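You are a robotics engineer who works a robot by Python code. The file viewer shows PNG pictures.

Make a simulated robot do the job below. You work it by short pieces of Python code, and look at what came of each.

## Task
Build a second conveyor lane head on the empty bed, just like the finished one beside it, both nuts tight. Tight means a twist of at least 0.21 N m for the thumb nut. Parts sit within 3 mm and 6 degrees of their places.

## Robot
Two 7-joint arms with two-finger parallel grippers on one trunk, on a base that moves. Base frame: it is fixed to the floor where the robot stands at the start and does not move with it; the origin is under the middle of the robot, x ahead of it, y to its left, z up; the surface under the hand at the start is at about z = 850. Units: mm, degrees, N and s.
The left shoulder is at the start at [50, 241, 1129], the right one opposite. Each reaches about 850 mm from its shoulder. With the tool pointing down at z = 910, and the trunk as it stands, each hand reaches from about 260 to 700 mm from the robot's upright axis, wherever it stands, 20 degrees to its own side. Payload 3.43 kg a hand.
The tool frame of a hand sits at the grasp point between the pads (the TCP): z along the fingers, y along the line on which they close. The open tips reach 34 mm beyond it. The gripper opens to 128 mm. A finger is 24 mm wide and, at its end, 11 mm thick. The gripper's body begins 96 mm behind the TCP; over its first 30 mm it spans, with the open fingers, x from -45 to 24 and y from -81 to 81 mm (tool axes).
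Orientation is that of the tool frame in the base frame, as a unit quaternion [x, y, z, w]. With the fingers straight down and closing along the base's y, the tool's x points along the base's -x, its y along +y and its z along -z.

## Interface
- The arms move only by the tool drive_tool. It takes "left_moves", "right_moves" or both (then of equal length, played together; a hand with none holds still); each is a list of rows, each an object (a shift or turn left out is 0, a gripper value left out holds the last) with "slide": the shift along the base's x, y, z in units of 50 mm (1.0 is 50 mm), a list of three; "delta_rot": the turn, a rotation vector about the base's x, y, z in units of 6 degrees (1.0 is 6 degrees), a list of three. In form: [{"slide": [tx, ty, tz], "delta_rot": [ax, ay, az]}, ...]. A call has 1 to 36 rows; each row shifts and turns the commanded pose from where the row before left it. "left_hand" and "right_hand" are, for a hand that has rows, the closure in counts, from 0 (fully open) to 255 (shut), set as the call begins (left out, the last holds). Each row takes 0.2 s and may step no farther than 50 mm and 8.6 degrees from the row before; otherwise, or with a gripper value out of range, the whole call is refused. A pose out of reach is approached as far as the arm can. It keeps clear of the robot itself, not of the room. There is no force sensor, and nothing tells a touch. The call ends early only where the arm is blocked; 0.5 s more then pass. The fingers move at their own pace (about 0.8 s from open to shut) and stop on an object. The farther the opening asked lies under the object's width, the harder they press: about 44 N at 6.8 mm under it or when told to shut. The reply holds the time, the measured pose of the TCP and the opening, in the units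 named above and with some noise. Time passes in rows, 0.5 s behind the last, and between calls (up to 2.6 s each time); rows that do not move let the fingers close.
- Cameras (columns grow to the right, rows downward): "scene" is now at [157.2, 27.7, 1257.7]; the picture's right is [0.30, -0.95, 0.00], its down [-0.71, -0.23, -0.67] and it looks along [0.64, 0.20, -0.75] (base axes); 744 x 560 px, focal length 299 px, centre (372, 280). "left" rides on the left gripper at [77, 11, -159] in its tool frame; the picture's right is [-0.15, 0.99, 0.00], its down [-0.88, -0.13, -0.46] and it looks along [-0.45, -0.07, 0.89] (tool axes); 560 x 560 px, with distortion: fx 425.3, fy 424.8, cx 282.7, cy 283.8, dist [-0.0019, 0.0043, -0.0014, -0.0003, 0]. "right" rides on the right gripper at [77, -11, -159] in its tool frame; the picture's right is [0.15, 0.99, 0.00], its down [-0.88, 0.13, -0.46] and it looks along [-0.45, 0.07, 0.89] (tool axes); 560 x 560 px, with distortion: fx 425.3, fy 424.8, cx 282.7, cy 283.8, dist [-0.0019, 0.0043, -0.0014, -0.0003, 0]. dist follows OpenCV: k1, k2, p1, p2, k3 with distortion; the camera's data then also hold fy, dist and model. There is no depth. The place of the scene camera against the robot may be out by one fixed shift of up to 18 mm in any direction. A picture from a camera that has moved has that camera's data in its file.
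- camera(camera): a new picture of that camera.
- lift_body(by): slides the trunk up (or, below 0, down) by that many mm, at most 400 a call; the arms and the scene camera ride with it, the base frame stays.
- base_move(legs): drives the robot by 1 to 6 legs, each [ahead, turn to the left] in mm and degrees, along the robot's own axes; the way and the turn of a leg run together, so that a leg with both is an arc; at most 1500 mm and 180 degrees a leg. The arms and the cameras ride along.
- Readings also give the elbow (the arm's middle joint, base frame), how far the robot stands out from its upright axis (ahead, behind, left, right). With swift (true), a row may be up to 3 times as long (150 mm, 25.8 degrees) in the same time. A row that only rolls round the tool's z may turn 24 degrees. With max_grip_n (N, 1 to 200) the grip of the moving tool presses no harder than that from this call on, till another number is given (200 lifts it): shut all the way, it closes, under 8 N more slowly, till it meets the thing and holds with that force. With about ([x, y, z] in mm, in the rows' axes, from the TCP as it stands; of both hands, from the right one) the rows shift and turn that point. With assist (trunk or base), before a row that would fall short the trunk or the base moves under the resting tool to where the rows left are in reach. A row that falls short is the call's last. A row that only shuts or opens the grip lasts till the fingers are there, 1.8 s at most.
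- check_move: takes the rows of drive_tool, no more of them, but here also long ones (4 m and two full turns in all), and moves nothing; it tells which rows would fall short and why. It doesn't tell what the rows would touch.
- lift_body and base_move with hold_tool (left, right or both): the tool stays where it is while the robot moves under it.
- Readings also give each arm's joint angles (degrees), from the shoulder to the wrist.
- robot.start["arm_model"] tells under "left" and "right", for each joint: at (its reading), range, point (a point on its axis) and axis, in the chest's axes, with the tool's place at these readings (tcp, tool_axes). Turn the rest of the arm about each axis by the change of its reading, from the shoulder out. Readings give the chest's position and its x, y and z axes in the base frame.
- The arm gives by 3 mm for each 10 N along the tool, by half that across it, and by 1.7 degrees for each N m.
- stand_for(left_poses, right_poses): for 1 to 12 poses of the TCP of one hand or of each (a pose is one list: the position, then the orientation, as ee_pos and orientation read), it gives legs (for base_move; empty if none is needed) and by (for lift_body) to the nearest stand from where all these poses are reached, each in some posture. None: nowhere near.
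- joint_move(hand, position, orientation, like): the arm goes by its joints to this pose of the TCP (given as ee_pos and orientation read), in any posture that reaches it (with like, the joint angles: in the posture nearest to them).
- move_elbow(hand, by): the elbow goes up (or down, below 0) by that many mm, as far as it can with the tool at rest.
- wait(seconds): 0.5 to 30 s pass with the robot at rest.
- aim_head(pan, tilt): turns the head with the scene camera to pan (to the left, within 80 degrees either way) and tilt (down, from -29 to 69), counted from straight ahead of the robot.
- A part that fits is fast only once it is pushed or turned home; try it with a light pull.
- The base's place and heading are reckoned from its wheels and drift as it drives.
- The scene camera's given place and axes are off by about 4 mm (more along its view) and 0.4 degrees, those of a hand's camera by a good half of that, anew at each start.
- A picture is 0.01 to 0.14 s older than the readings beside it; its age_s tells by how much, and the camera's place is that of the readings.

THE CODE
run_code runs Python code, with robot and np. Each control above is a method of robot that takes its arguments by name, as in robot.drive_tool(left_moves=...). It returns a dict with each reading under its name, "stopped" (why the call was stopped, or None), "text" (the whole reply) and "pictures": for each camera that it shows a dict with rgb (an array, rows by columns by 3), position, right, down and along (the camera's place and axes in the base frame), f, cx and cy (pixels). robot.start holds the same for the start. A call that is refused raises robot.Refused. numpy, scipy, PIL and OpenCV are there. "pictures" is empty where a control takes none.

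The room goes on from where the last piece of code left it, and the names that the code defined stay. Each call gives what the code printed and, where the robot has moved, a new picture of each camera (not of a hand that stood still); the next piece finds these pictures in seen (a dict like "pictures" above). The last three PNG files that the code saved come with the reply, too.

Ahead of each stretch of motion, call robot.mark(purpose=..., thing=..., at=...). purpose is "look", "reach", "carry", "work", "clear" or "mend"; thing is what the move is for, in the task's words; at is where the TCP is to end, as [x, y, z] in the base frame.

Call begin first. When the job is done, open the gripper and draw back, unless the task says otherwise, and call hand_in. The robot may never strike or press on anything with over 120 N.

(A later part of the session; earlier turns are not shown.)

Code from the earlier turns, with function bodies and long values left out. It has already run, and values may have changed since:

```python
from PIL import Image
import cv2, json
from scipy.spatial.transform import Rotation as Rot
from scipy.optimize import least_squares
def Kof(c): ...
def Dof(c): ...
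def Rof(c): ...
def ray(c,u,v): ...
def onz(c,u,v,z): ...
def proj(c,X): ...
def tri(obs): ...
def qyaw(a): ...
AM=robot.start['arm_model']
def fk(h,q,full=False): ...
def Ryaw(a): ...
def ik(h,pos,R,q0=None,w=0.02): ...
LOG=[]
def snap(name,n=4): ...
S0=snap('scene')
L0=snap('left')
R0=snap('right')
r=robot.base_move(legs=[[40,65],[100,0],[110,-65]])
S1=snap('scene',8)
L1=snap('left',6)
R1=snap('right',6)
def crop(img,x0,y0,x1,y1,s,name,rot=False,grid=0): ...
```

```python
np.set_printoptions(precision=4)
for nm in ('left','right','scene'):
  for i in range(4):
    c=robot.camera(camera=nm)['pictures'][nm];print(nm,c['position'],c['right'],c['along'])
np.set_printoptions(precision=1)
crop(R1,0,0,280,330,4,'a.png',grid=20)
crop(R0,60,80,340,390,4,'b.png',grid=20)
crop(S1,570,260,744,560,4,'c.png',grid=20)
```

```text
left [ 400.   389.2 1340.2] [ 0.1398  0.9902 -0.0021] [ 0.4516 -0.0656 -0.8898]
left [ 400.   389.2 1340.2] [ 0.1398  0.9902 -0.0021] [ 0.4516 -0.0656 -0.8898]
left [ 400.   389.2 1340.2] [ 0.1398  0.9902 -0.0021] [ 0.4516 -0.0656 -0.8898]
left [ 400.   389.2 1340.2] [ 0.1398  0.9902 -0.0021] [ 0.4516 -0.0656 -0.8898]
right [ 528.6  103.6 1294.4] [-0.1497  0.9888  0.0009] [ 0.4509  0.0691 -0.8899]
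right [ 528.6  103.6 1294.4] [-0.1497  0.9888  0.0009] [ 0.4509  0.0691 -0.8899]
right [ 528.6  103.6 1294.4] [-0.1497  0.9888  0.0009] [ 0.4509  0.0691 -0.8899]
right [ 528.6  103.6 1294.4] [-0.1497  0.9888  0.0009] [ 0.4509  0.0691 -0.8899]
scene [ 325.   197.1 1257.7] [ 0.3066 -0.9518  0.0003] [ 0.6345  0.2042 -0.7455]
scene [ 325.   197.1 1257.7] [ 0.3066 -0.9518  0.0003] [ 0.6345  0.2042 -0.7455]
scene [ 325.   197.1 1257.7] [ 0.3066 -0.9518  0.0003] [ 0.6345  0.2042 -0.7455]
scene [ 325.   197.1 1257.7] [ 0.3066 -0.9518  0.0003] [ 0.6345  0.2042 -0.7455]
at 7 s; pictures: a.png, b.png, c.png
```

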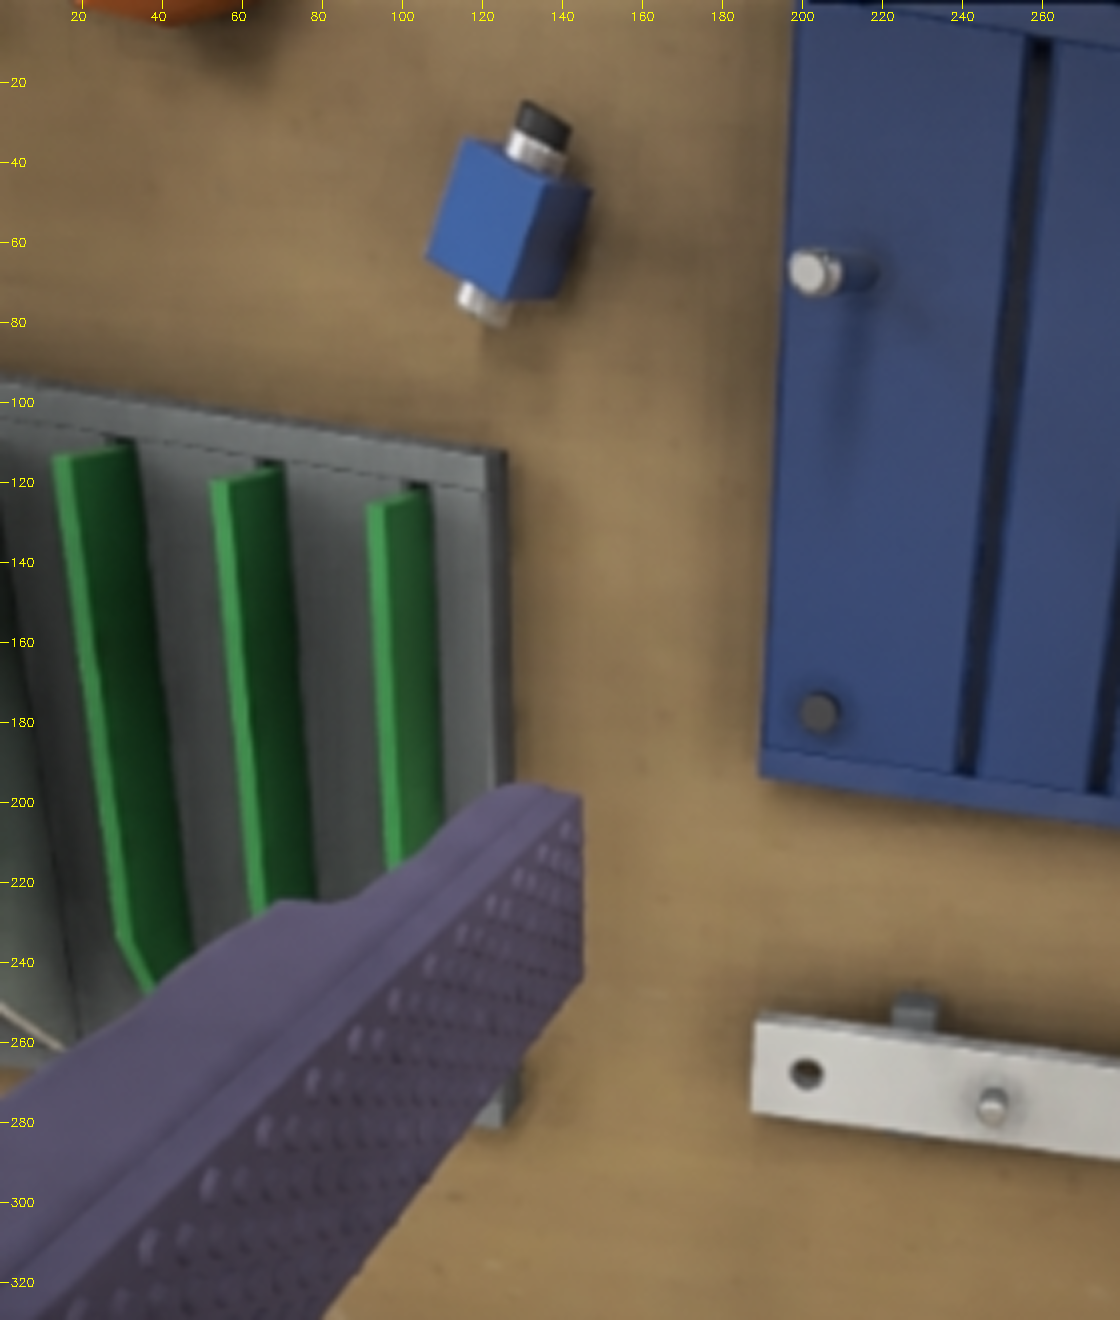

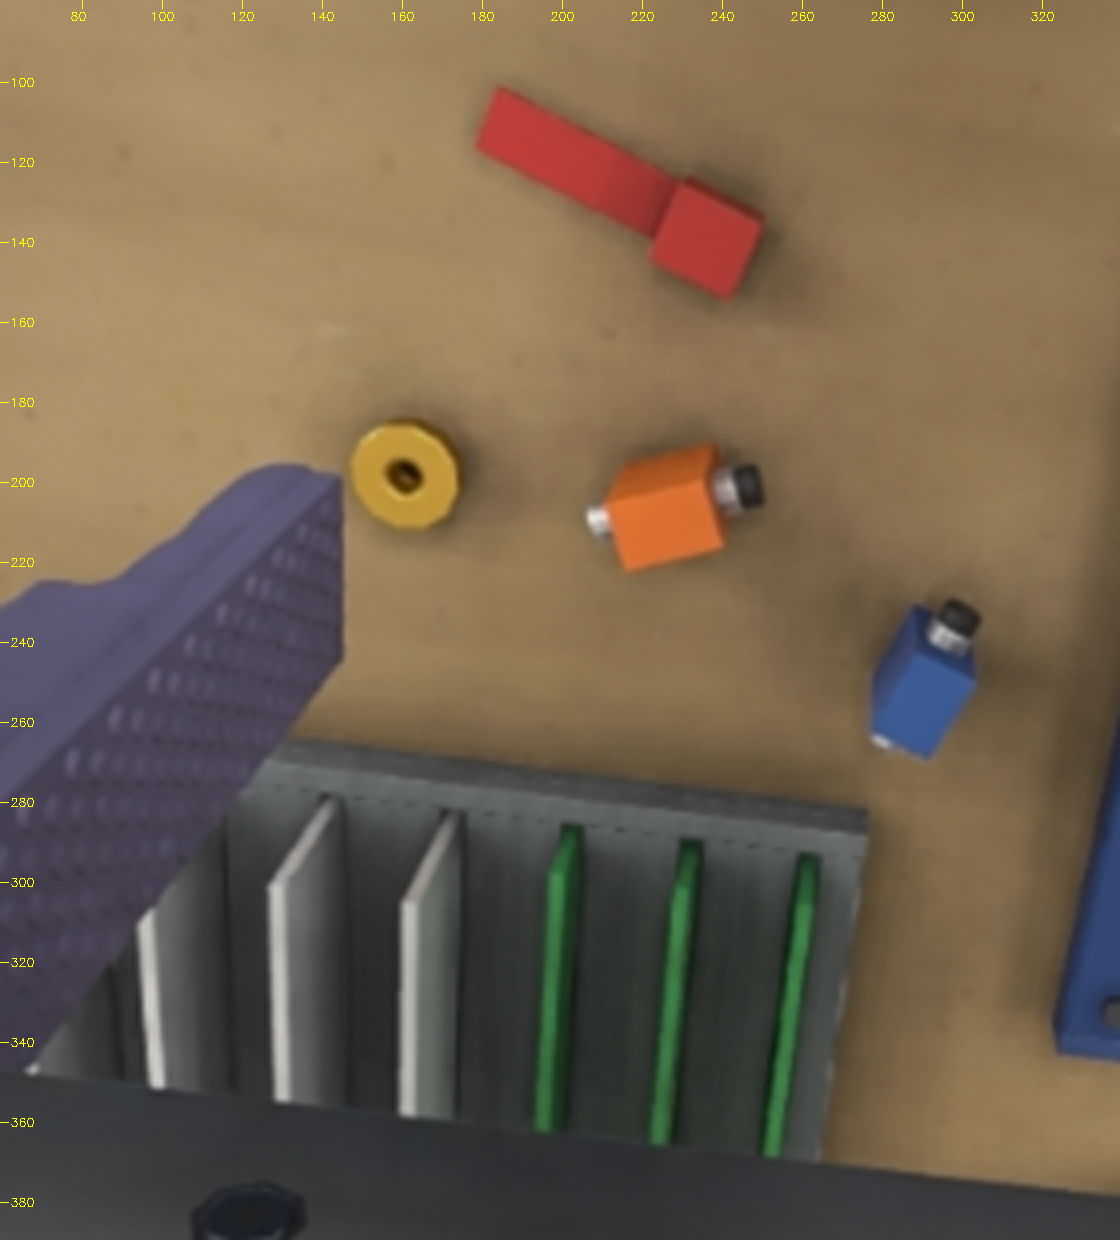

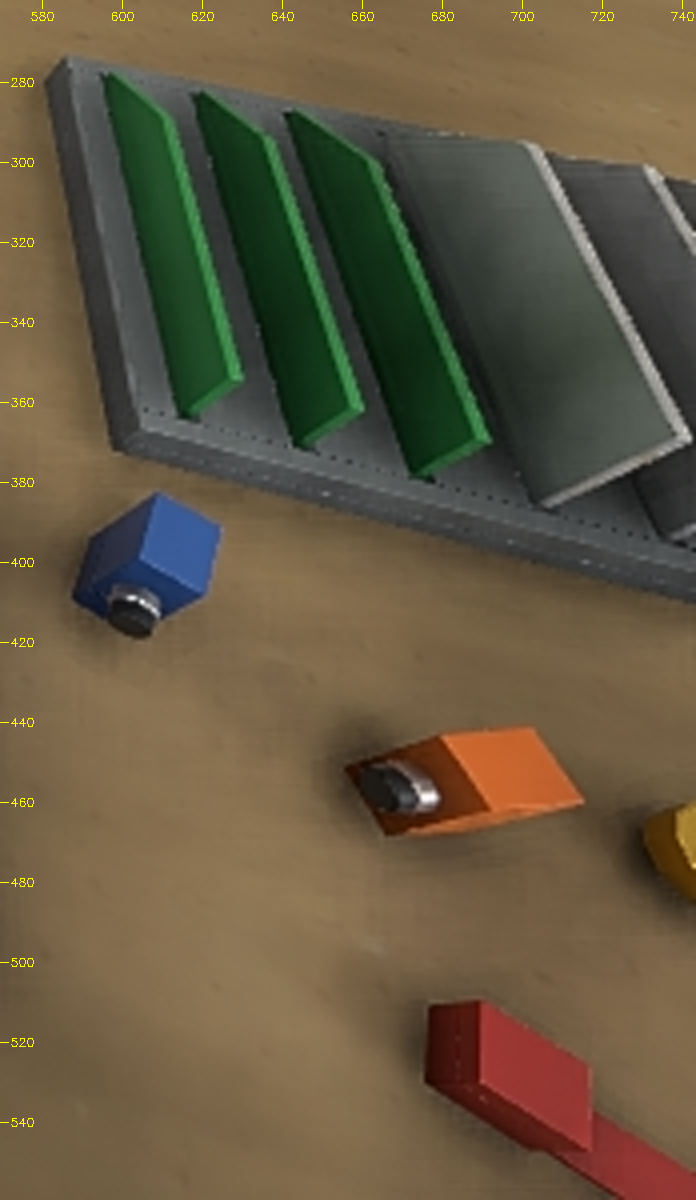

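```python
def tiles(items,name,r=14,s=8,cols=6):
    T=[]
    for c,u,v,lab in items:
        img=c['rgb'];x0=int(round(u))-r;y0=int(round(v))-r
        pad=cv2.copyMakeBorder(img,60,60,60,60,cv2.BORDER_CONSTANT)
        a=np.ascontiguousarray(cv2.resize(pad[y0+60:y0+60+2*r+1,x0+60:x0+60+2*r+1],None,fx=s,fy=s,interpolation=cv2.INTER_CUBIC))
        X=int((u-x0+.5)*s);Y=int((v-y0+.5)*s)
        cv2.drawMarker(a,(X,Y),(255,0,0),cv2.MARKER_CROSS,9,1);cv2.putText(a,lab,(2,12),0,.42,(255,255,0),1);T.append(a)
    while len(T)%cols:T.append(np.zeros_like(T[0]))
    Image.fromarray(np.vstack([np.hstack(T[i:i+cols]) for i in range(0,len(T),cols)])).save(name)
def blob(c,u,v,r=9):
    # centroid of a grey thing on the blue bed
    img=c['rgb'].astype(float)
    for it in range(3):
        x0=int(round(u))-r;y0=int(round(v))-r
        if x0<0 or y0<0 or x0+2*r+1>img.shape[1] or y0+2*r+1>img.shape[0]: return None
        w=img[y0:y0+2*r+1,x0:x0+2*r+1];ch=(w[...,2]-w[...,0])/(w[...,2]+w[...,0]+1)
        yy,xx=np.mgrid[y0:y0+2*r+1,x0:x0+2*r+1];d=np.hypot(xx-u,yy-v)
        bg=np.median(ch[(d>r-2)&(d<=r)]);m=np.clip((bg-ch)/bg*2-0.5,0,1)*(d<r-1)
        u=(m*xx).sum()/m.sum();v=(m*yy).sum()/m.sum()
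    return u,v
G={ 'S0':dict(sFL=(259,277),sFR=(420.5,317.5),sBR=(442.5,232.5),sBL=(312,208),p0=(294,271.5),p1=(312.3,276),p2=(331,280.5),p3=(350,285.3),p4=(369.7,290),p5=(390.2,295),rFR=(269,211),rFL=(162,189.5),rBR=(311.5,164.5)),
 'L0':dict(sFL=(397,232.5),sFR=(165.5,263.5),sBL=(400,373),p0=(352.5,258.5),p1=(324.3,262.5),p2=(296,266.3),p3=(268,270),p4=(240.5,273.5),p5=(213,277),rFR=(460,342)),
 'R0':dict(sFR=(381.5,155.5),sBR=(340,333),p2=(528,202.5),p3=(496,198),p4=(463.7,193.3),p5=(431,188.5)),
 'S1':dict(sFL=(307,399),sFR=(548,482),sBR=(539,322),sBL=(362,279),p0=(355.5,393),p1=(382,401),p2=(409,410),p3=(437,419),p4=(467,429),p5=(497,439),rFR=(308.5,285),rFL=(172,250),rBR=(352.5,212.5)),
 'L1':dict(sFL=(226.5,106.5),sBL=(260.5,287),p0=(179,139.5),p1=(147.5,144.5),p2=(116.5,149),p3=(85.5,153.5),p4=(55,158),p5=(24.5,162),rFR=(320.5,248.5)),
 'R1':dict(sBR=(204,177.5),sBL=(472,216.5))}
OBS=[];it=[]
for k,d in G.items():
    c=globals()[k]
    for n,(u,v) in d.items():
        rr=(5 if n[0]=='r' or k=='S0' else 9) if k[0]=='S' else 9
        b=blob(c,u,v,rr);OBS.append((c['id'],n,b[0],b[1]));it.append((c,b[0],b[1],k+n))
tiles(it,'a.png',r=10,s=7,cols=10)
```

```text
at 7 s; pictures: a.png
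```

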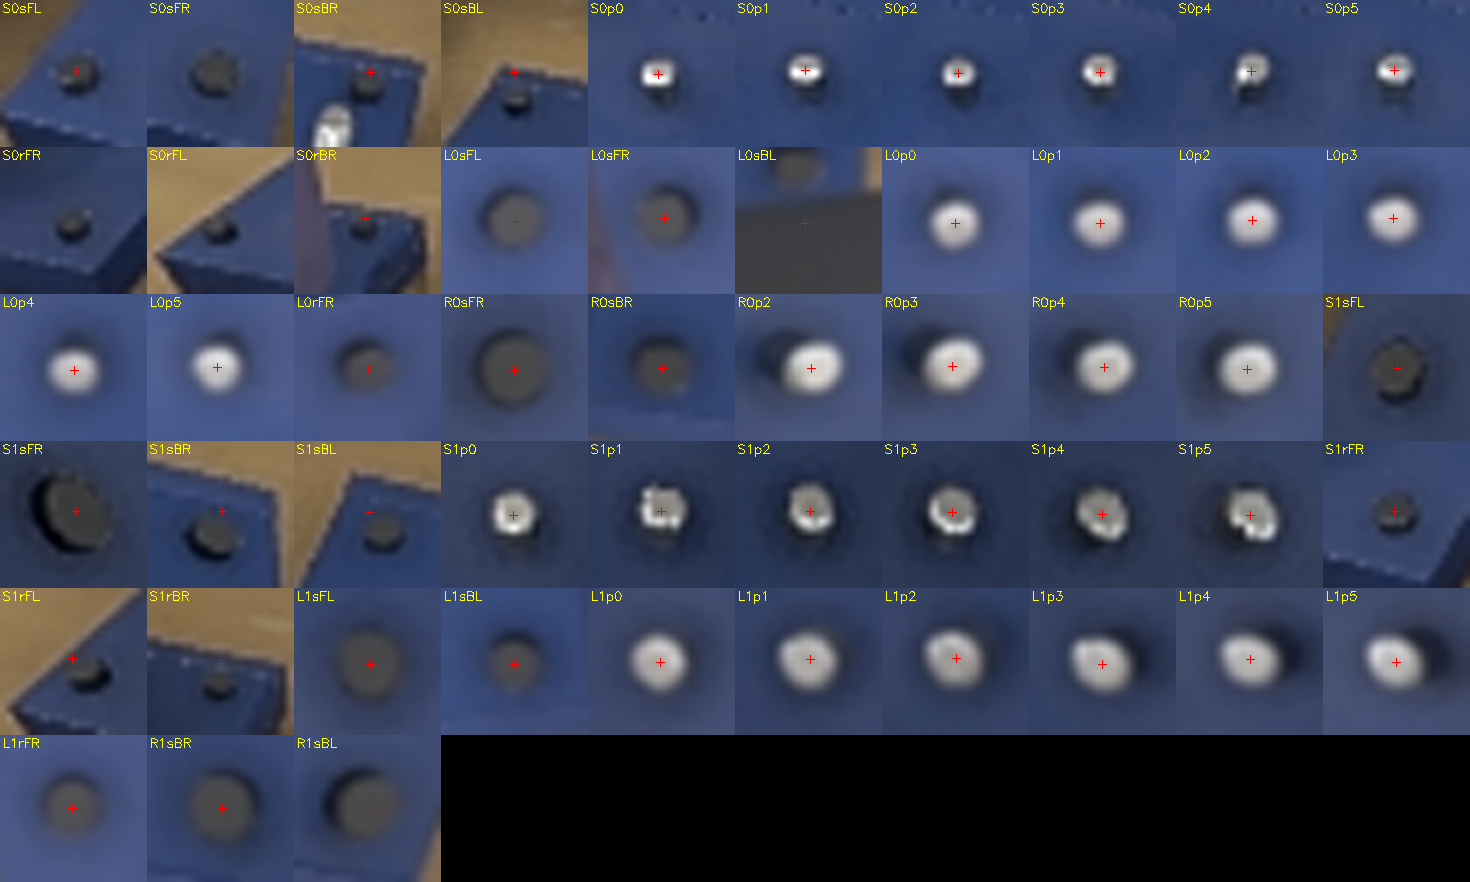

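```python
def setobs(c,n,u,v):
    global OBS
    OBS=[o for o in OBS if not(o[0]==c['id'] and o[1]==n)]
    if u is not None: OBS.append((c['id'],n,u,v))
def getobs(c,n): return [o[2:] for o in OBS if o[0]==c['id'] and o[1]==n][0]
def nudge(c,n,du,dv,s=7):
    u,v=getobs(c,n);setobs(c,n,u+du/s,v+dv/s)
nudge(S0,'sFL',0,3);nudge(S0,'sBR',-3,13);nudge(S0,'sBL',2,29);nudge(S0,'rFR',-1,3);nudge(S0,'rFL',2,13);nudge(S0,'rBR',-2,9)
setobs(L0,'sBL',None,None);nudge(S1,'sBR',-10,27);nudge(S1,'sBL',14,20);nudge(S1,'rFL',15,15);nudge(S1,'rBR',-2,21);nudge(S1,'sFR',-3,2);nudge(S1,'sFL',0,3)
C={'S0':dict(stL=(283,207),stR=(437,239),hL=(331,183),hR=(448,203),qL=(366,187),qR=(425,197),nutL=(73,232),nutR=(568,315.5),sp1=(148,202.5),sp2=(132,248)),
'S1':dict(stL=(338,299),stR=(565,359),hL=(383,241),hR=(535,274),qL=(427,248),qR=(504,264),nutL=(57,316),sp1=(154,277),sp2=(134,357),rnR=(329,211),rnL=(197,185)),
'L0':dict(stL=(409,342),stR=(179,369),nutR=(26,331)),
'R0':dict(stR=(371,287),nutR=(160.5,198.5)),
'L1':dict(stL=(238,231),hL=(271,352),qL=(208,361),sp1=(536,158),sp2=(462,38),rnR=(337,357)),
'R1':dict(stL=(547,123),stR=(201.5,67.5),hR=(201,268),qR=(247.5,276),qL=(368,292),rnR=(556,318))}
it=[(globals()[k],u,v,k+n) for k,d in C.items() for n,(u,v) in d.items()]
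tiles(it,'a.png',r=10,s=8,cols=8)
```

```text
at 7 s; pictures: a.png
```

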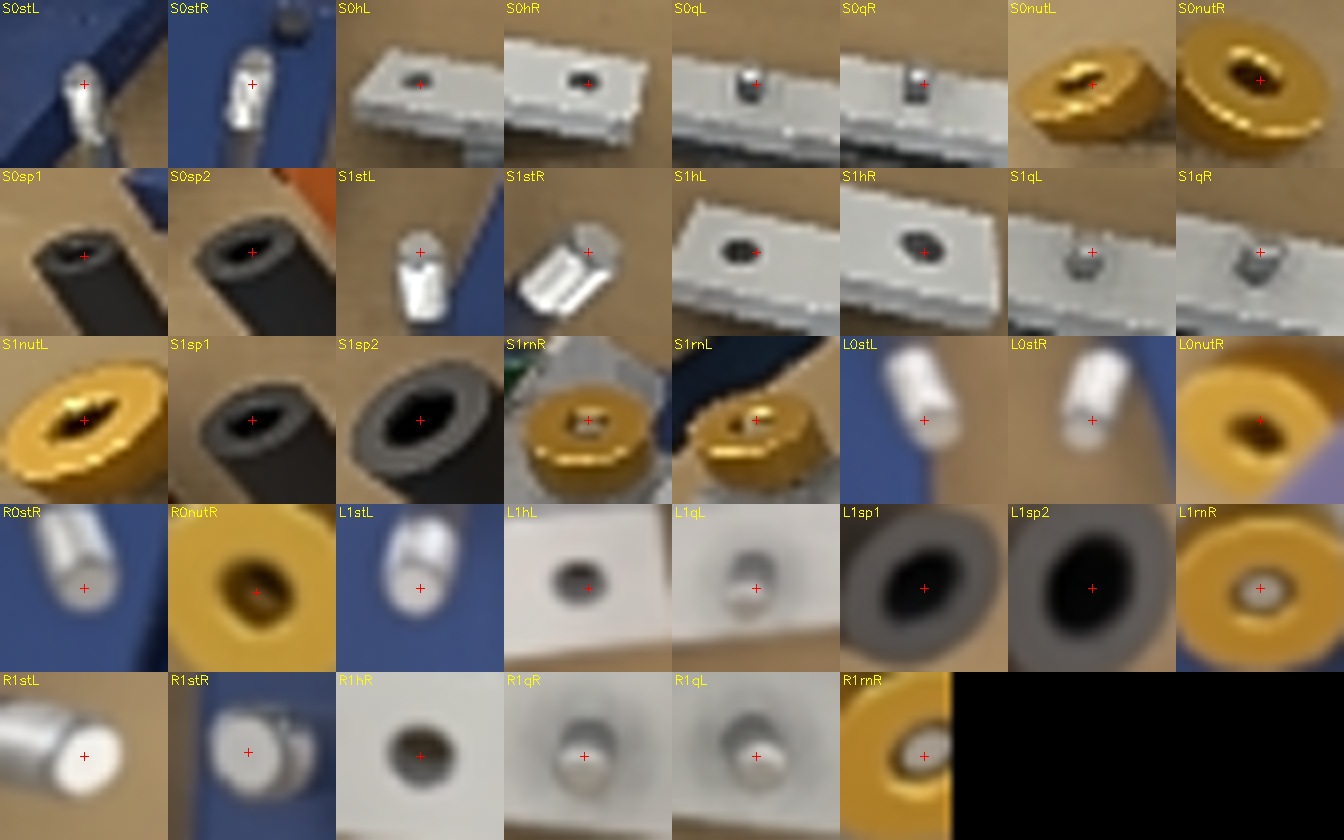

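```python
adj={'S0':dict(stL=(-4,-8),stR=(3,-24),hL=(-1,-3),hR=(-6,-3),qL=(-6,-10),qR=(-8,-12),nutL=(-10,-3),nutR=(-5,-6),sp1=(-5,-5),sp2=(-5,-1)),
'S1':dict(stL=(0,-3),stR=(6,-7),hL=(-15,-1),hR=(-3,-4),qL=(-7,-8),qR=(4,-10),nutL=(0,-3),sp1=(2,-1),sp2=(0,-2),rnR=(0,-3),rnL=(-6,-3)),
'L0':dict(stL=(12,7),stR=(-8,10),nutR=(-5,15)),
'R0':dict(stR=(2,1),nutR=(0,1)),
'L1':dict(stL=(-5,3),hL=(-10,-6),qL=(-10,6),sp1=(-3,-3),sp2=(-3,-3),rnR=(2,3)),
'R1':dict(stL=(3,3),stR=(-2,0),hR=(0,0),qR=(-1,12),qL=(3,5),rnR=(3,-4))}
for k,d in C.items():
    for n,(u,v) in d.items():
        a=adj[k][n];setobs(globals()[k],n,u+a[0]/8,v+a[1]/8)
for c in LOG: c['stand']=0 if c['id']<3 else 1
CAL={'scene':np.zeros(6),'left':np.zeros(6),'right':np.zeros(6),'drift':np.zeros(3)}
PTS={};PN={}
def fixc(c,cal=None,pn=None):
    cal=CAL if cal is None else cal
    e=cal[c['name']].copy()
    pn=PN.get(c.get('id')) if pn is None else pn
    if pn is not None: e=e+pn
    R=c['_R'] if '_R' in c else Rof(c)
    p=np.array(c['position'])+R@e[:3];R=R@Rot.from_rotvec(np.radians(e[3:])).as_matrix()
    if c.get('stand',1)==0:
        d=cal['drift'];Z=Rot.from_euler('z',d[2],degrees=True).as_matrix();p=Z@p+[d[0],d[1],0];R=Z@R
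    o=dict(c);o['position']=p;o['right'],o['down'],o['along']=R.T;o['_R']=R;return o
def pj(c,X):
    R=c['_R'] if '_R' in c else Rof(c)
    Y=(np.atleast_2d(X)-c['position'])@R;x=Y[:,0]/Y[:,2];y=Y[:,1]/Y[:,2];k=Dof(c);r2=x*x+y*y
    f=1+k[0]*r2+k[1]*r2*r2
    xd=x*f+2*k[2]*x*y+k[3]*(r2+2*x*x);yd=y*f+k[2]*(r2+2*y*y)+2*k[3]*x*y
    return np.c_[c['f']*xd+c['cx'],c.get('fy',c['f'])*yd+c['cy']]
EXTRA=[]
def ba(sp=.25,sr=.04,verbose=True):
    global PTS,PN
    for c in LOG:
        if '_R' not in c:c['_R']=Rof(c)
    names=sorted({o[1] for o in OBS if sum(p[1]==o[1] for p in OBS)>1});ids=sorted({o[0] for o in OBS})
    for n in names:
        if n not in PTS: PTS[n]=tri([(fixc(LOG[o[0]]),o[2],o[3]) for o in OBS if o[1]==n])[0]
    by={i:[o for o in OBS if o[0]==i and o[1] in names] for i in ids}
    def unp(x):
        cal={'scene':x[0:6],'left':x[6:12],'right':x[12:18],'drift':x[18:21]}
        pn={i:x[21+6*k:27+6*k] for k,i in enumerate(ids)};o=21+6*len(ids)
        return cal,pn,{n:x[o+3*k:o+3*k+3] for k,n in enumerate(names)}
    def f(x,show=False):
        cal,pn,pt=unp(x);res=[]
        for i in ids:
            if not by[i]:continue
            c=fixc(LOG[i],cal,pn[i]);e=pj(c,np.array([pt[o[1]] for o in by[i]]))-np.array([o[2:4] for o in by[i]])
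            if show:print(i,c['name'],len(e),'rms %.2f'%np.sqrt((e**2).mean()),np.round(pn[i],2).tolist(),[(o[1],np.round(q,1).tolist()) for o,q in zip(by[i],e) if np.abs(q).max()>1])
            e=e.ravel()/.35;res.append(np.sign(e)*np.sqrt(2*4*(np.sqrt(1+e*e/4)-1)))
        res+=[cal['scene']/[12,12,12,.4,.4,.4],cal['left']/[2,2,3,.25,.25,.25],cal['right']/[2,2,3,.25,.25,.25],cal['drift']/[6,6,.5]]
        res+=[pn[i]/([sp]*3+[sr]*3) for i in ids]
        for g in (['sFL','sFR','sBL','sBR','rFR','rFL','rBR','rBL'],['p%d'%k for k in range(6)],['stL','stR'],['hL','hR'],['qL','qR'],['sp1','sp2'],['nutL','nutR'],['rnL','rnR']):
            z=np.array([pt[n][2] for n in g if n in pt])
            if len(z)>1:res.append((z-z.mean())/.2)
        for ex in EXTRA: res.append(np.ravel(ex(cal,pt)))
        return np.concatenate(res)
    x0=np.concatenate([CAL['scene'],CAL['left'],CAL['right'],CAL['drift']]+[PN.get(i,np.zeros(6)) for i in ids]+[PTS[n] for n in names])
    s=least_squares(f,x0,method='lm' );cal,pn,pt=unp(s.x);CAL.update({k:v.copy() for k,v in cal.items()});PN={k:v.copy() for k,v in pn.items()};PTS.update({k:v.copy() for k,v in pt.items()})
    sd=np.sqrt(np.diag(np.linalg.inv(s.jac.T@s.jac)));sc,_,spt=unp(sd)
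    if verbose:
        f(s.x,True)
        for k in CAL:print(k,np.round(CAL[k],2).tolist(),'+-',np.round(sc[k],2).tolist())
        for n in names:print(n,PTS[n],spt[n])
ba()
```

```text
0 scene 23 rms 0.16 [-0.18, 0.03, -0.09, 0.01, -0.05, 0.01] []
1 left 12 rms 0.12 [0.13, 0.03, 0.04, -0.01, 0.03, -0.01] []
2 right 8 rms 0.13 [-0.28, -0.01, 0.09, -0.0, -0.06, -0.0] []
3 scene 23 rms 0.24 [0.17, -0.03, 0.09, -0.02, 0.04, -0.01] [('rnR', [0.0, 1.1])]
4 left 15 rms 0.14 [-0.14, -0.05, -0.05, 0.0, -0.03, 0.01] []
5 right 8 rms 0.17 [0.28, 0.04, -0.1, -0.0, 0.06, 0.01] []
scene [-6.3, 5.83, 9.47, -0.57, -0.31, 0.09] +- [1.73, 2.32, 2.14, 0.11, 0.14, 0.13]
left [-0.66, -1.29, -0.36, -0.16, 0.04, -0.01] +- [1.85, 1.66, 2.21, 0.15, 0.12, 0.15]
right [0.1, 1.51, -0.18, -0.07, 0.02, 0.26] +- [1.91, 1.62, 2.15, 0.15, 0.17, 0.15]
drift [3.41, -2.37, -0.12] +- [1.68, 1.83, 0.06]
hL [740.9 321.6 866.6] [3.4 2.  4.9]
hR [741.1  45.8 866.6] [3.5 2.7 4.9]
nutL [425.5 756.4 860.3] [2.4 6.  5.2]
nutR [ 504.9 -174.8  860.3] [2.3 4.6 5.1]
p0 [452.8 269.2 870.8] [1.9 1.6 4.8]
p1 [452.8 234.9 870.8] [1.9 1.6 4.8]
p2 [452.9 200.5 870.8] [1.9 1.7 4.8]
p3 [452.9 166.1 870.8] [1.9 1.8 4.8]
p4 [452.9 131.8 870.9] [1.9 2.  4.8]
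p5 [452.8  97.6 870.9] [1.9 2.2 4.8]
qL [740.8 235.  874.5] [3.3 1.8 4.8]
qR [741.6  98.2 874.5] [3.4 2.3 4.8]
rBR [811.2 405.4 865.5] [4.1 2.6 4.8]
rFL [599.3 686.9 865.5] [2.7 4.8 4.8]
rFR [600.4 405.7 865.5] [2.3 2.3 4.8]
rnR [711.1 408.5 935.4] [3.  2.4 4.3]
sBL [640.7 325.  865.5] [2.6 1.9 4.8]
sBR [640.9  42.6 865.4] [2.7 2.7 4.8]
sFL [428.6 324.8 865.5] [1.9 1.8 4.8]
sFR [428.8  41.8 865.6] [1.9 2.6 4.8]
sp1 [518.8 631.7 894.3] [2.2 4.2 4.7]
sp2 [400.2 551.3 894.2] [2.1 3.4 4.7]
stL [540.  321.6 934.6] [1.9 1.8 4.2]
stR [540.2  45.1 934.5] [2.  2.5 4.2]
at 7 s; pictures: none, as the robot has not moved
```

```python
from scipy.ndimage import map_coordinates,gaussian_filter
def Rz(a): return Rot.from_euler('z',a,degrees=True).as_matrix()
def prism(bot,top,cp,skipbot=False):
    # convex prism, bot/top Nx3; returns visible edges
    bot=np.array(bot,float);top=np.array(top,float);n=len(bot);ce=(bot.mean(0)+top.mean(0))/2
    def vis(p):
        p=np.array(p);nn=np.cross(p[1]-p[0],p[2]-p[1]);m=p.mean(0)
        if nn@(m-ce)<0:nn=-nn
        return nn@(cp-m)>0
    vt,vb=vis(top),vis(bot);vs=[vis([bot[i],bot[(i+1)%n],top[(i+1)%n],top[i]]) for i in range(n)]
    E=[];V=[]
    for i in range(n):
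        j=(i+1)%n
        E+=[(top[i],top[j]),(bot[i],bot[j]),(bot[i],top[i])];V+=[vt or vs[i],(vb or vs[i]) and not skipbot,vs[i] or vs[i-1]]
    return E,V
def box(cx,cy,yaw,l,w,z0,z1,cp,skipbot=False):
    q=np.array([[-l,-w,0],[l,-w,0],[l,w,0],[-l,w,0]])/2@Rz(yaw).T+[cx,cy,0]
    return prism(q+[0,0,z0],q+[0,0,z1],cp,skipbot)
def circ(cx,cy,z,r,n=24):
    a=np.linspace(0,2*np.pi,n+1);p=np.c_[cx+r*np.cos(a),cy+r*np.sin(a),z+0*a]
    return [(p[i],p[i+1]) for i in range(n)],[True]*n
def cyl(cx,cy,z0,z1,r,cp,top=True,bot=True,n=24):
    E,V=circ(cx,cy,z1,r,n);V=[top]*n
    E2,_=circ(cx,cy,z0,r,n);V2=[bot and ((a+b)[:2]/2-[cx,cy])@(cp[:2]-(a+b)[:2]/2)>0 for a,b in E2]
    d=cp[:2]-[cx,cy];D=np.linalg.norm(d);t=np.arctan2(d[1],d[0]);al=np.arccos(min(1,r/D))
    E3=[(np.array([cx+r*np.cos(t+s*al),cy+r*np.sin(t+s*al),z0]),np.array([cx+r*np.cos(t+s*al),cy+r*np.sin(t+s*al),z1])) for s in(1,-1)]
    return E+E2+E3,V+V2+[D>r]*2
def cat(*ms): return sum([list(m[0]) for m in ms],[]),sum([list(m[1]) for m in ms],[])
def selfmask(c):
    if '_m' in c:return c['_m']
    im=gaussian_filter(c['rgb'].astype(float),(1,1,0));r,g,b=im[...,0],im[...,1],im[...,2]
    m=((r>g+2)&(b>r+6)&(b<r*1.55)&(b>g*1.12)).astype(np.uint8)
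    m=cv2.morphologyEx(m,cv2.MORPH_OPEN,np.ones((5,5),np.uint8))
    yy,xx=np.mgrid[:m.shape[0],:m.shape[1]]
    if c['name']=='left': m|=(yy>420-xx*(62/560)-2).astype(np.uint8)
    if c['name']=='right': m|=(yy>343+xx*(62/560)-2).astype(np.uint8)
    return cv2.dilate(m,np.ones((7,7),np.uint8))>0
def edgefit(cams,model,x0,sd,rngs=(4,3,2,1.5),thr=4,step=1.5,show=None,trim=1.5,mask=True,S=None):
    cams=[fixc(c) for c in cams];x=np.array(x0,float);x0=x.copy();sd=np.array(sd,float)
    ims=[gaussian_filter((c['rgb'].astype(float)/255)**1.0*255,(.5,.5,0)) for c in cams];mk=[selfmask(c) if mask else None for c in cams]
    for rg in rngs:
        M=[]
        for c,im,m in zip(cams,ims,mk):
            E,V=model(x,c['position']);E=np.array(E);a=pj(c,E[:,0]);b=pj(c,E[:,1]);I=[];T=[]
            for i in range(len(E)):
                if not V[i]:continue
                L=np.linalg.norm(a[i]-b[i])
                if L<.2 or L>3000:continue
                if L<7:ts=[.5]
                else: ts=np.linspace(trim/L,1-trim/L,max(2,min(60,int(L/step))))
                I+=[i]*len(ts);T+=list(ts)
            I=np.array(I,int);T=np.array(T)[:,None];p=pj(c,E[I,0]*(1-T)+E[I,1]*T);d=(b-a)[I];d/=np.linalg.norm(d,axis=1)[:,None];n=np.c_[-d[:,1],d[:,0]]
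            H,W=im.shape[:2];ok=(p[:,0]>3)&(p[:,0]<W-4)&(p[:,1]>4)&(p[:,1]<H-4)
            if m is not None: ok&=~m[np.clip(p[:,1].round().astype(int),0,H-1),np.clip(p[:,0].round().astype(int),0,W-1)]
            s=np.arange(-rg-.75,rg+.76,.25);q=p[:,None]+s[None,:,None]*n[:,None]
            pr=np.stack([map_coordinates(im[...,k],[q[...,1],q[...,0]],order=1,mode='nearest') for k in range(3)],-1)
            g=np.linalg.norm(pr[:,4:]-pr[:,:-4],axis=-1);ss=s[2:-2]
            k=g.argmax(1);ok&=(k>0)&(k<len(ss)-1)&(g.max(1)>thr);k=np.clip(k,1,len(ss)-2);ar=np.arange(len(k))
            den=g[ar,k-1]-2*g[ar,k]+g[ar,k+1];off=ss[k]+.25*np.clip(.5*(g[ar,k-1]-g[ar,k+1])/np.where(den<0,den,-1),-1,1)
            M.append((I[ok],T[ok],(p+off[:,None]*n)[ok],n[ok]))
        def f(x):
            R=[]
            for c,(I,T,t,n) in zip(cams,M):
                if len(I)==0:continue
                E=np.array(model(x,c['position'])[0]);e=((pj(c,E[I,0]*(1-T)+E[I,1]*T)-t)*n).sum(1)/.4
                R.append(np.sign(e)*np.sqrt(np.log1p(e*e))*.6)
            return np.concatenate(R+[(x-x0)/sd])
        s_=least_squares(f,x,x_scale=np.minimum(sd,1));x=s_.x
    if show: overlay(cams,model,x,show,M,fixed=True,S=S)
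    return x
def overlay(cams,model,x,name,M=None,fixed=False,S=None):
    T=[];S=S or (460 if len(cams)>2 else 700 if len(cams)==2 else 900)
    for j,c in enumerate(cams):
        if not fixed:c=fixc(c)
        E,V=model(x,c['position']);E=np.array(E)[np.array(V,bool)];a=pj(c,E[:,0]);b=pj(c,E[:,1]);al=np.clip(np.r_[a,b],0,[c['rgb'].shape[1],560])
        ce=(al.min(0)+al.max(0))/2;r=(al.max(0)-al.min(0)).max()/2+10;s=S/(2*r)
        A=np.array([[s,0,S/2-s*ce[0]],[0,s,S/2-s*ce[1]]]);im=cv2.warpAffine(c['rgb'],A,(S,S),flags=cv2.INTER_CUBIC)
        tf=lambda p:tuple(int(v) for v in np.clip(np.round((A@np.r_[p,1])*16),-1e6,1e6))
        for p,q in zip(a,b):cv2.line(im,tf(p),tf(q),(255,255,0),1,cv2.LINE_AA,4)
        if M:
            for t in M[j][2]:cv2.circle(im,tf(t),16,(0,255,255),-1,cv2.LINE_AA,4)
        T.append(im)
    while len(T)>3 and len(T)%3:T.append(np.zeros_like(T[0]))
    Image.fromarray(np.vstack([np.hstack(T[i:i+3]) for i in range(0,len(T),3)])).save(name)
fS1,fL1,fR1,fR0,fS0,fL0=[fixc(c) for c in (S1,L1,R1,R0,S0,L0)]
for a,b,c in [((116,34),(287,241.5),(604,399)),((106.3,64),(277,262),(620,408)),((125.5,74),(292,269),(625,391))]:
    print(tri([(fR1,*a),(fR0,*b)]))
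sens=lambda x,cp:box(x[0],x[1],x[2],x[3],x[4],x[5],x[6],cp)
x=edgefit([R1,R0,S1],sens,[546,-33,-16,28,18,850,888],[5,5,10,3,3,4,5],show='a.png');print(x)
x=edgefit([L1,S0,S1],sens,[468,382,7,28,18,850,888],[5,5,10,3,3,4,5],show='b.png');print(x)
```

```text
(array([527.6, -37.8, 875.7]), [array([-0.4,  0.4]), array([ 0.3, -0.3])])
(array([551.4, -45.5, 879.1]), [array([-0.1,  0.1]), array([ 0.1, -0.1])])
(array([556.6, -28.5, 881. ]), [array([ 0., -0.]), array([-0.,  0.])])
[542.  -32.6 -20.7  26.1  17.9 844.5 881.4]
[464.8 389.   12.4  34.   18.1 845.2 881.8]
at 7 s; pictures: a.png, b.png
```

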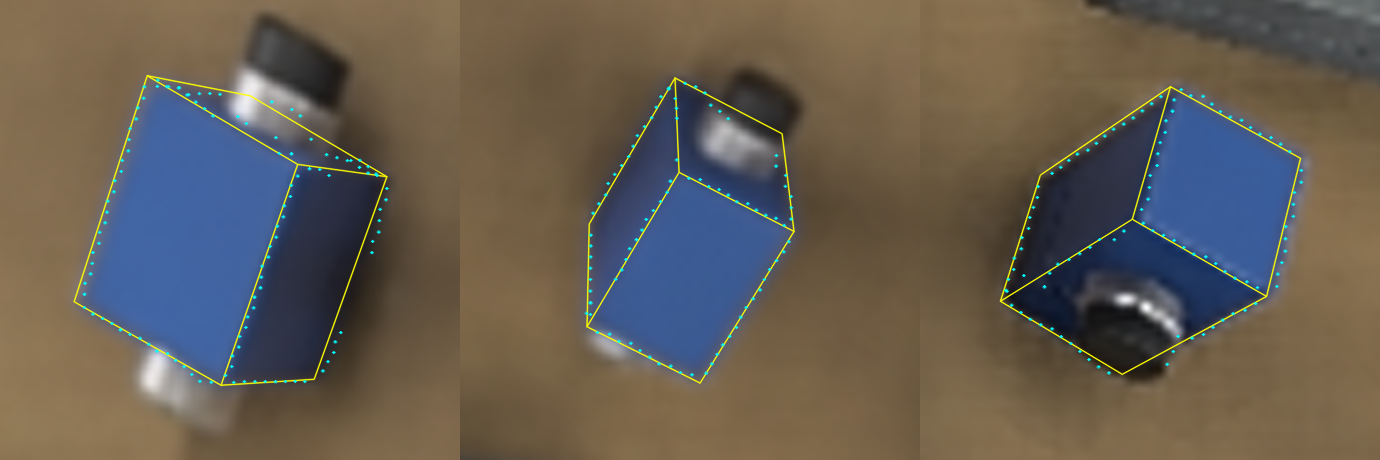

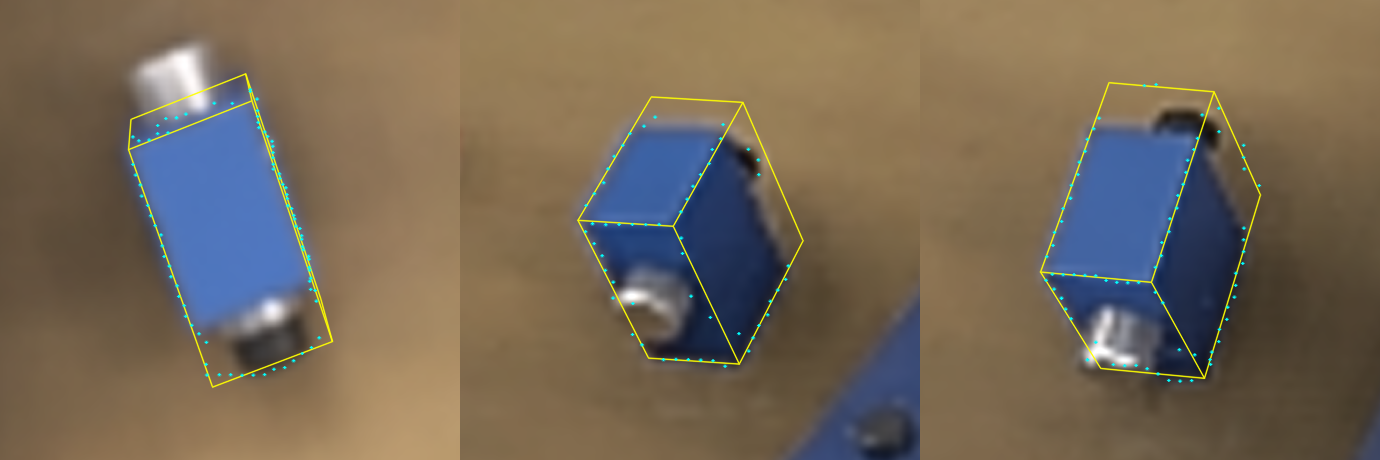

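```python
crop(R1,180,0,560,260,4,'a.png',grid=20)
crop(L1,0,80,290,330,5,'b.png',grid=20)
crop(S1,285,225,585,510,4,'c.png',grid=20)
```

```text
at 7 s; pictures: a.png, b.png, c.png
```

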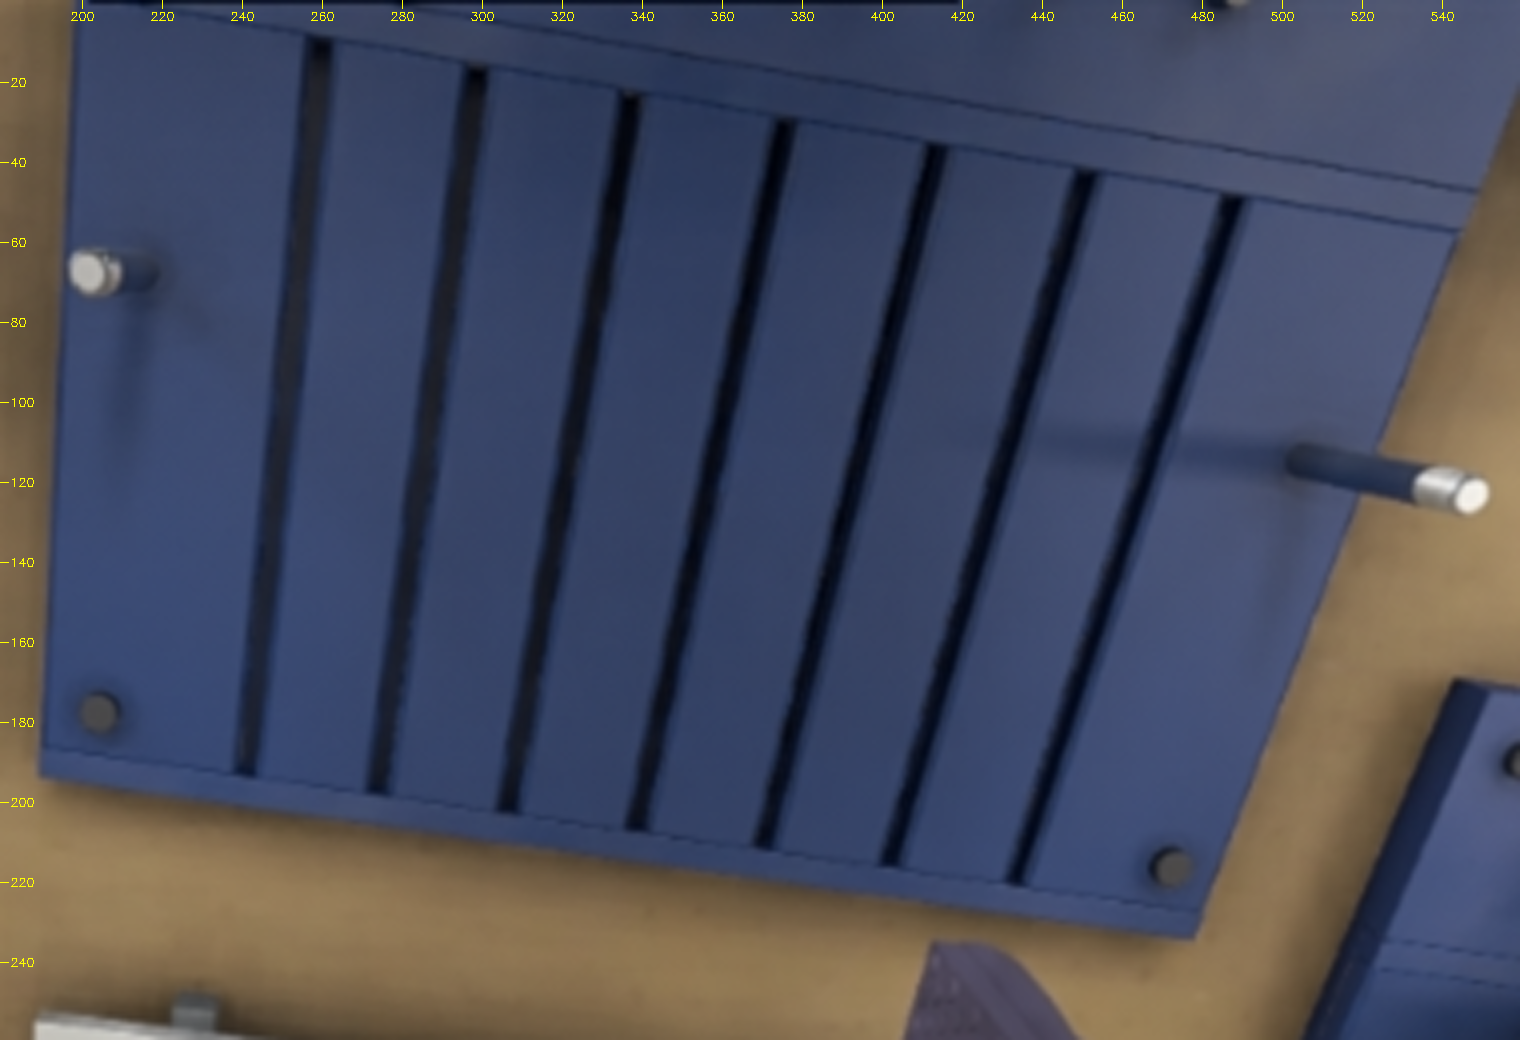

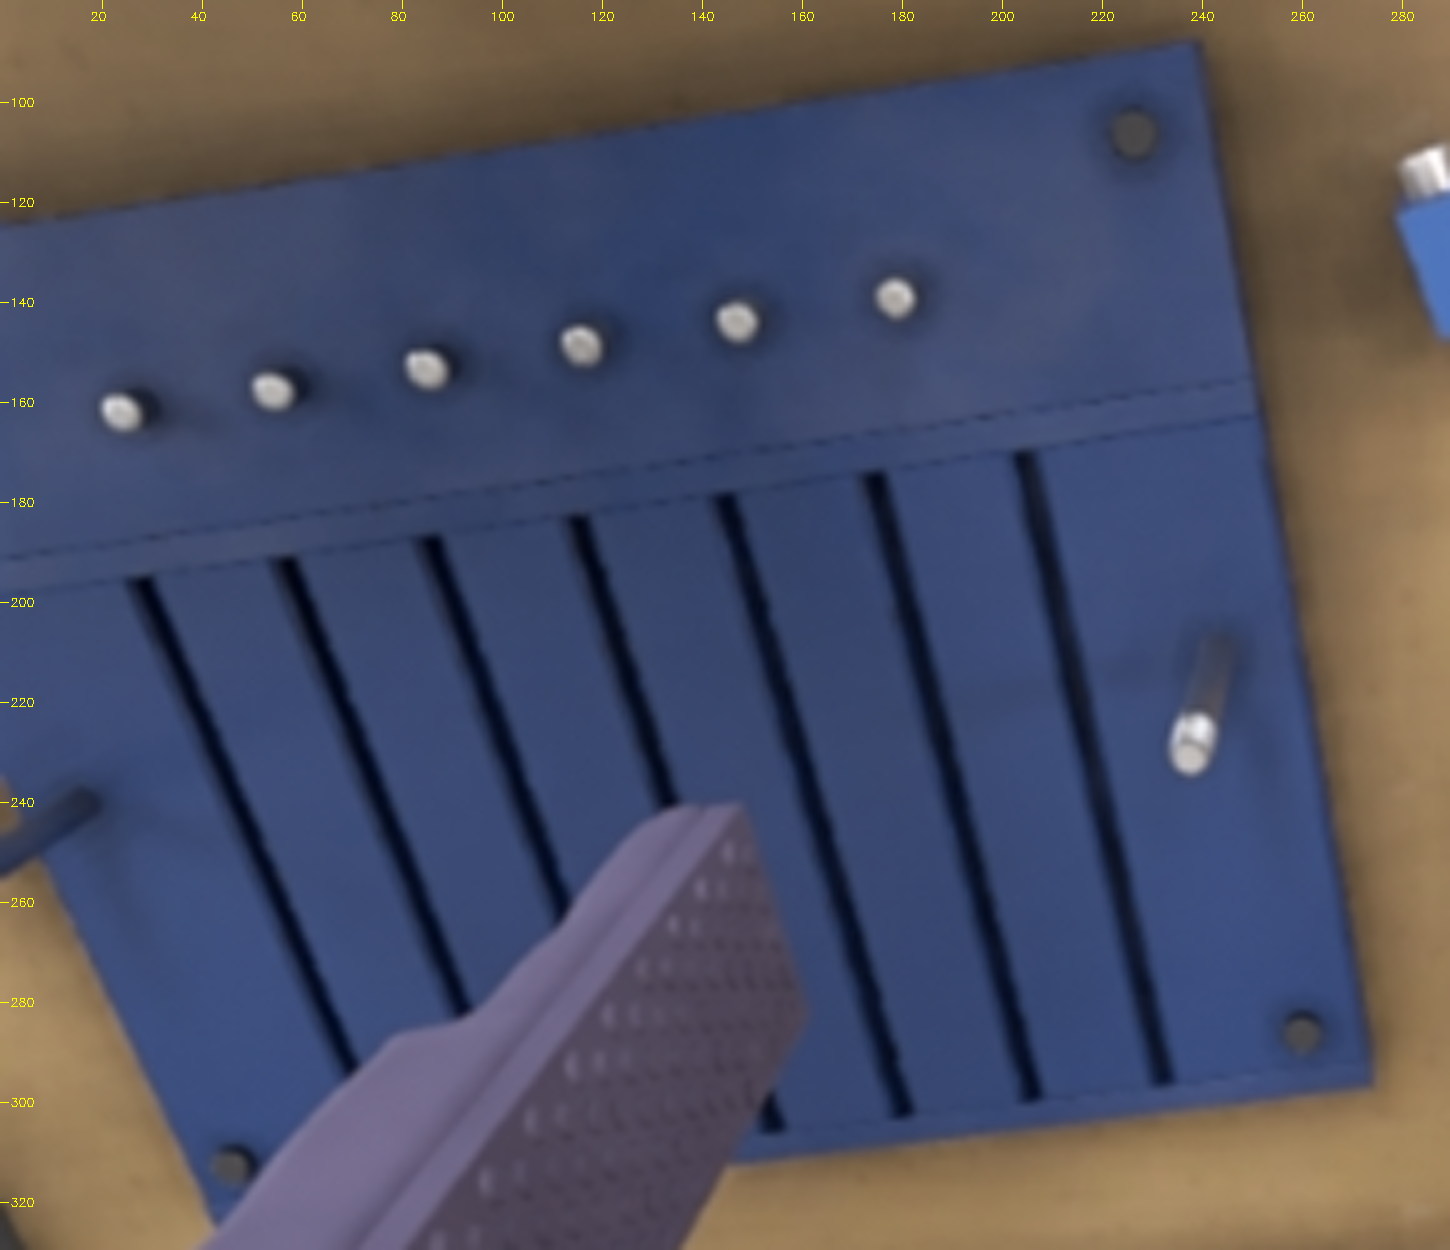

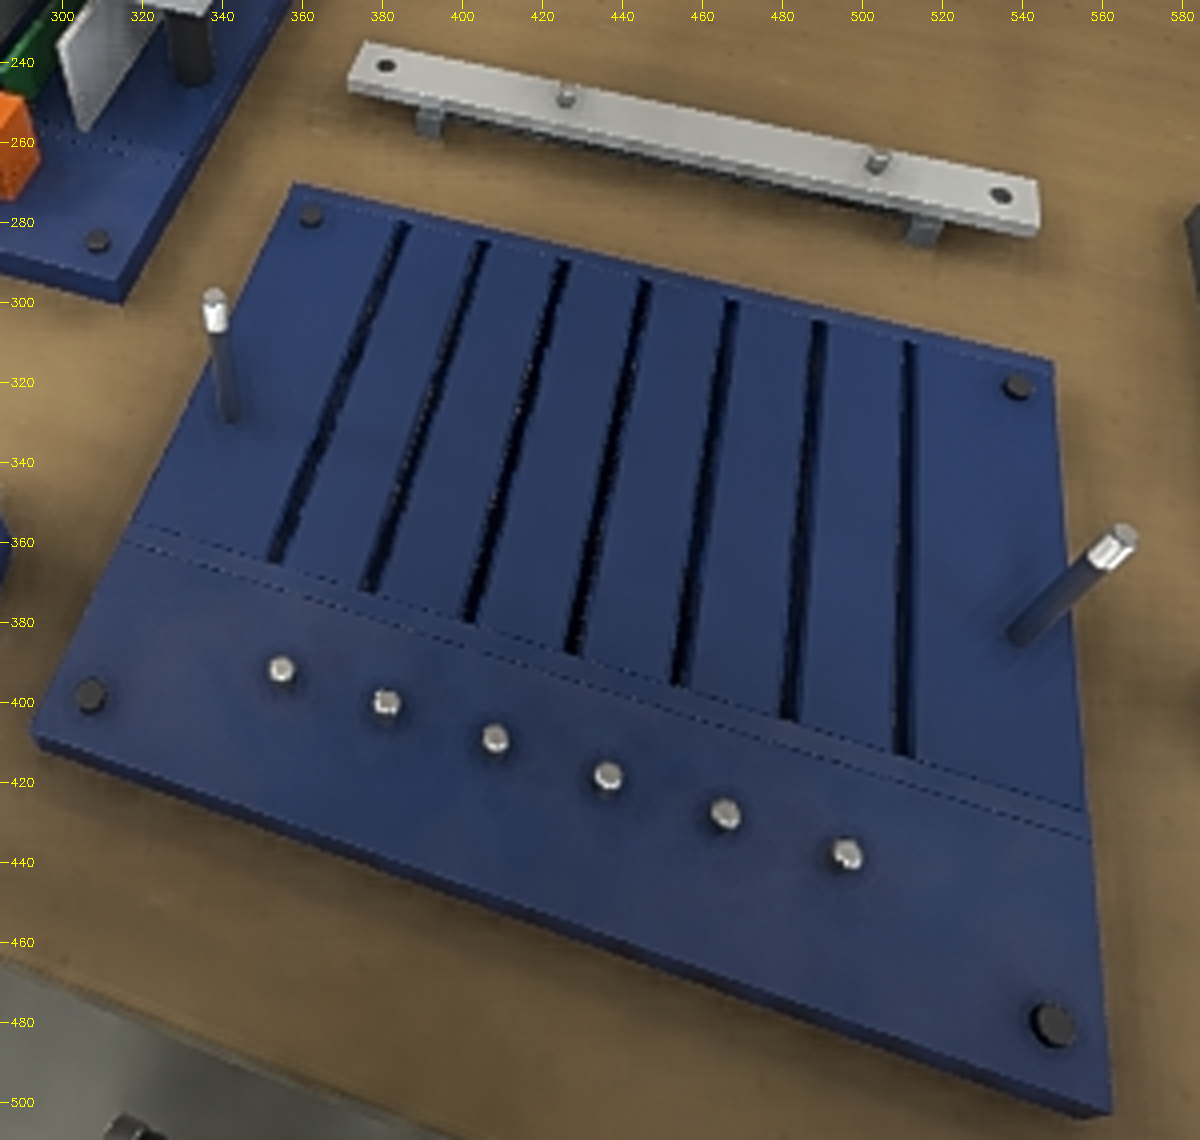

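```python
np.set_printoptions(precision=2)
print(onz(fR1,259.3,9,863),onz(fR1,240.7,193,863),onz(fR1,487.5,48.5,863),onz(fR1,433,220.5,863),onz(fR1,189.5,193.5,863),onz(fL1,239.5,87.5,863))
def bedm(x,cp):
    cx,cy,yaw,L,W,z,s0,s1,pitch,w=x[:10]
    m=[box(cx,cy,yaw,L,W,z-17,z,cp,True)]
    for k in range(7):
        q=np.array([[s0,-w/2,0],[s1,-w/2,0],[s1,w/2,0],[s0,w/2,0]])+[0,(3-k)*pitch,0];q=q@Rz(yaw).T+[cx,cy,z]
        m.append(([(q[i],q[(i+1)%4]) for i in range(4)],[True]*4))
    return cat(*m)
xb=edgefit([R1,L1,S1],bedm,[534.7,183.4,0,237,308,863,-44,112,34.3,5],[3,3,1,4,4,3,3,3,.5,1],rngs=(3,2,1.5),step=3,show='a.png');print(xb)
for a,b in [((93.3,126),(260,299)),((54.3,119.7),(230,297)),((15.3,113.5),(199,297))]: print(tri([(fR1,*a),(fR0,*b)]))
for a,b in [((93.3,126),(629,354)),((54.3,119.7),(659.5,361.5)),((15.3,113.5),(691,369)),((30.5,234),(663.5,300.5))]: print(tri([(fR1,*a),(fS1,*b)]))
print(tri([(fR0,162,305),(fS1,740,368.5)]),tri([(fR0,173,282),(fS1,706,385.5)]),tri([(fS0,560,208.5),(fS1,702,295.5)]),tri([(fS0,546.5,214.5),(fS1,665,293)]),tri([(fS0,497.5,206.5),(fS1,596.5,278)]))
print(onz(fS0,637.5,260.5,915),onz(fS0,620.5,281,863))
```

```text
[490.37  80.02 863.  ] [651.62  80.41 863.  ] [490.07 284.64 863.  ] [651.51 285.68 863.  ] [659.81  28.37 863.  ] [413.25 341.2  863.  ]
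[533.57 183.23   0.06 239.34 312.84 860.59 -43.92 119.18  34.37   5.16]
(array([603.87, -59.55, 874.42]), [array([ 1.7, -1.5]), array([-1.3,  1.3])])
(array([603.14, -93.02, 878.83]), [array([ 1.4, -1.2]), array([-1.1,  1. ])])
(array([ 603.16, -125.56,  884.63]), [array([ 0., -0.]), array([-0.,  0.])])
(array([602.46, -55.69, 889.77]), [array([-0.6, -0.4]), array([-0.5, -0.2])])
(array([602.01, -89.46, 890.52]), [array([-0.8, -0.4]), array([-0.7, -0.3])])
(array([ 601.54, -122.43,  891.79]), [array([-1.1, -0.6]), array([-1. , -0.4])])
(array([ 716.69, -124.53,  889.27]), [array([-0.9, -0.4]), array([-0.7, -0.2])])
(array([ 602.94, -159.24,  912.16]), [array([0.1, 0.7]), array([0.1, 0.6])]) (array([ 600.69, -158.5 ,  864.63]), [array([0.1, 1.1]), array([0.2, 1. ])]) (array([ 722.07, -162.25,  908.24]), [array([ 0.2, -0.2]), array([-0.4,  0.3])]) (array([ 766.86, -159.23,  861.  ]), [array([-0.2,  0.3]), array([ 0.4, -0.3])]) (array([774.96, -61.02, 855.55]), [array([-0.1,  0.2]), array([ 0.2, -0.2])])
[ 598.96 -260.08  915.  ] [ 604.02 -266.2   863.  ]
at 7 s; pictures: a.png
```

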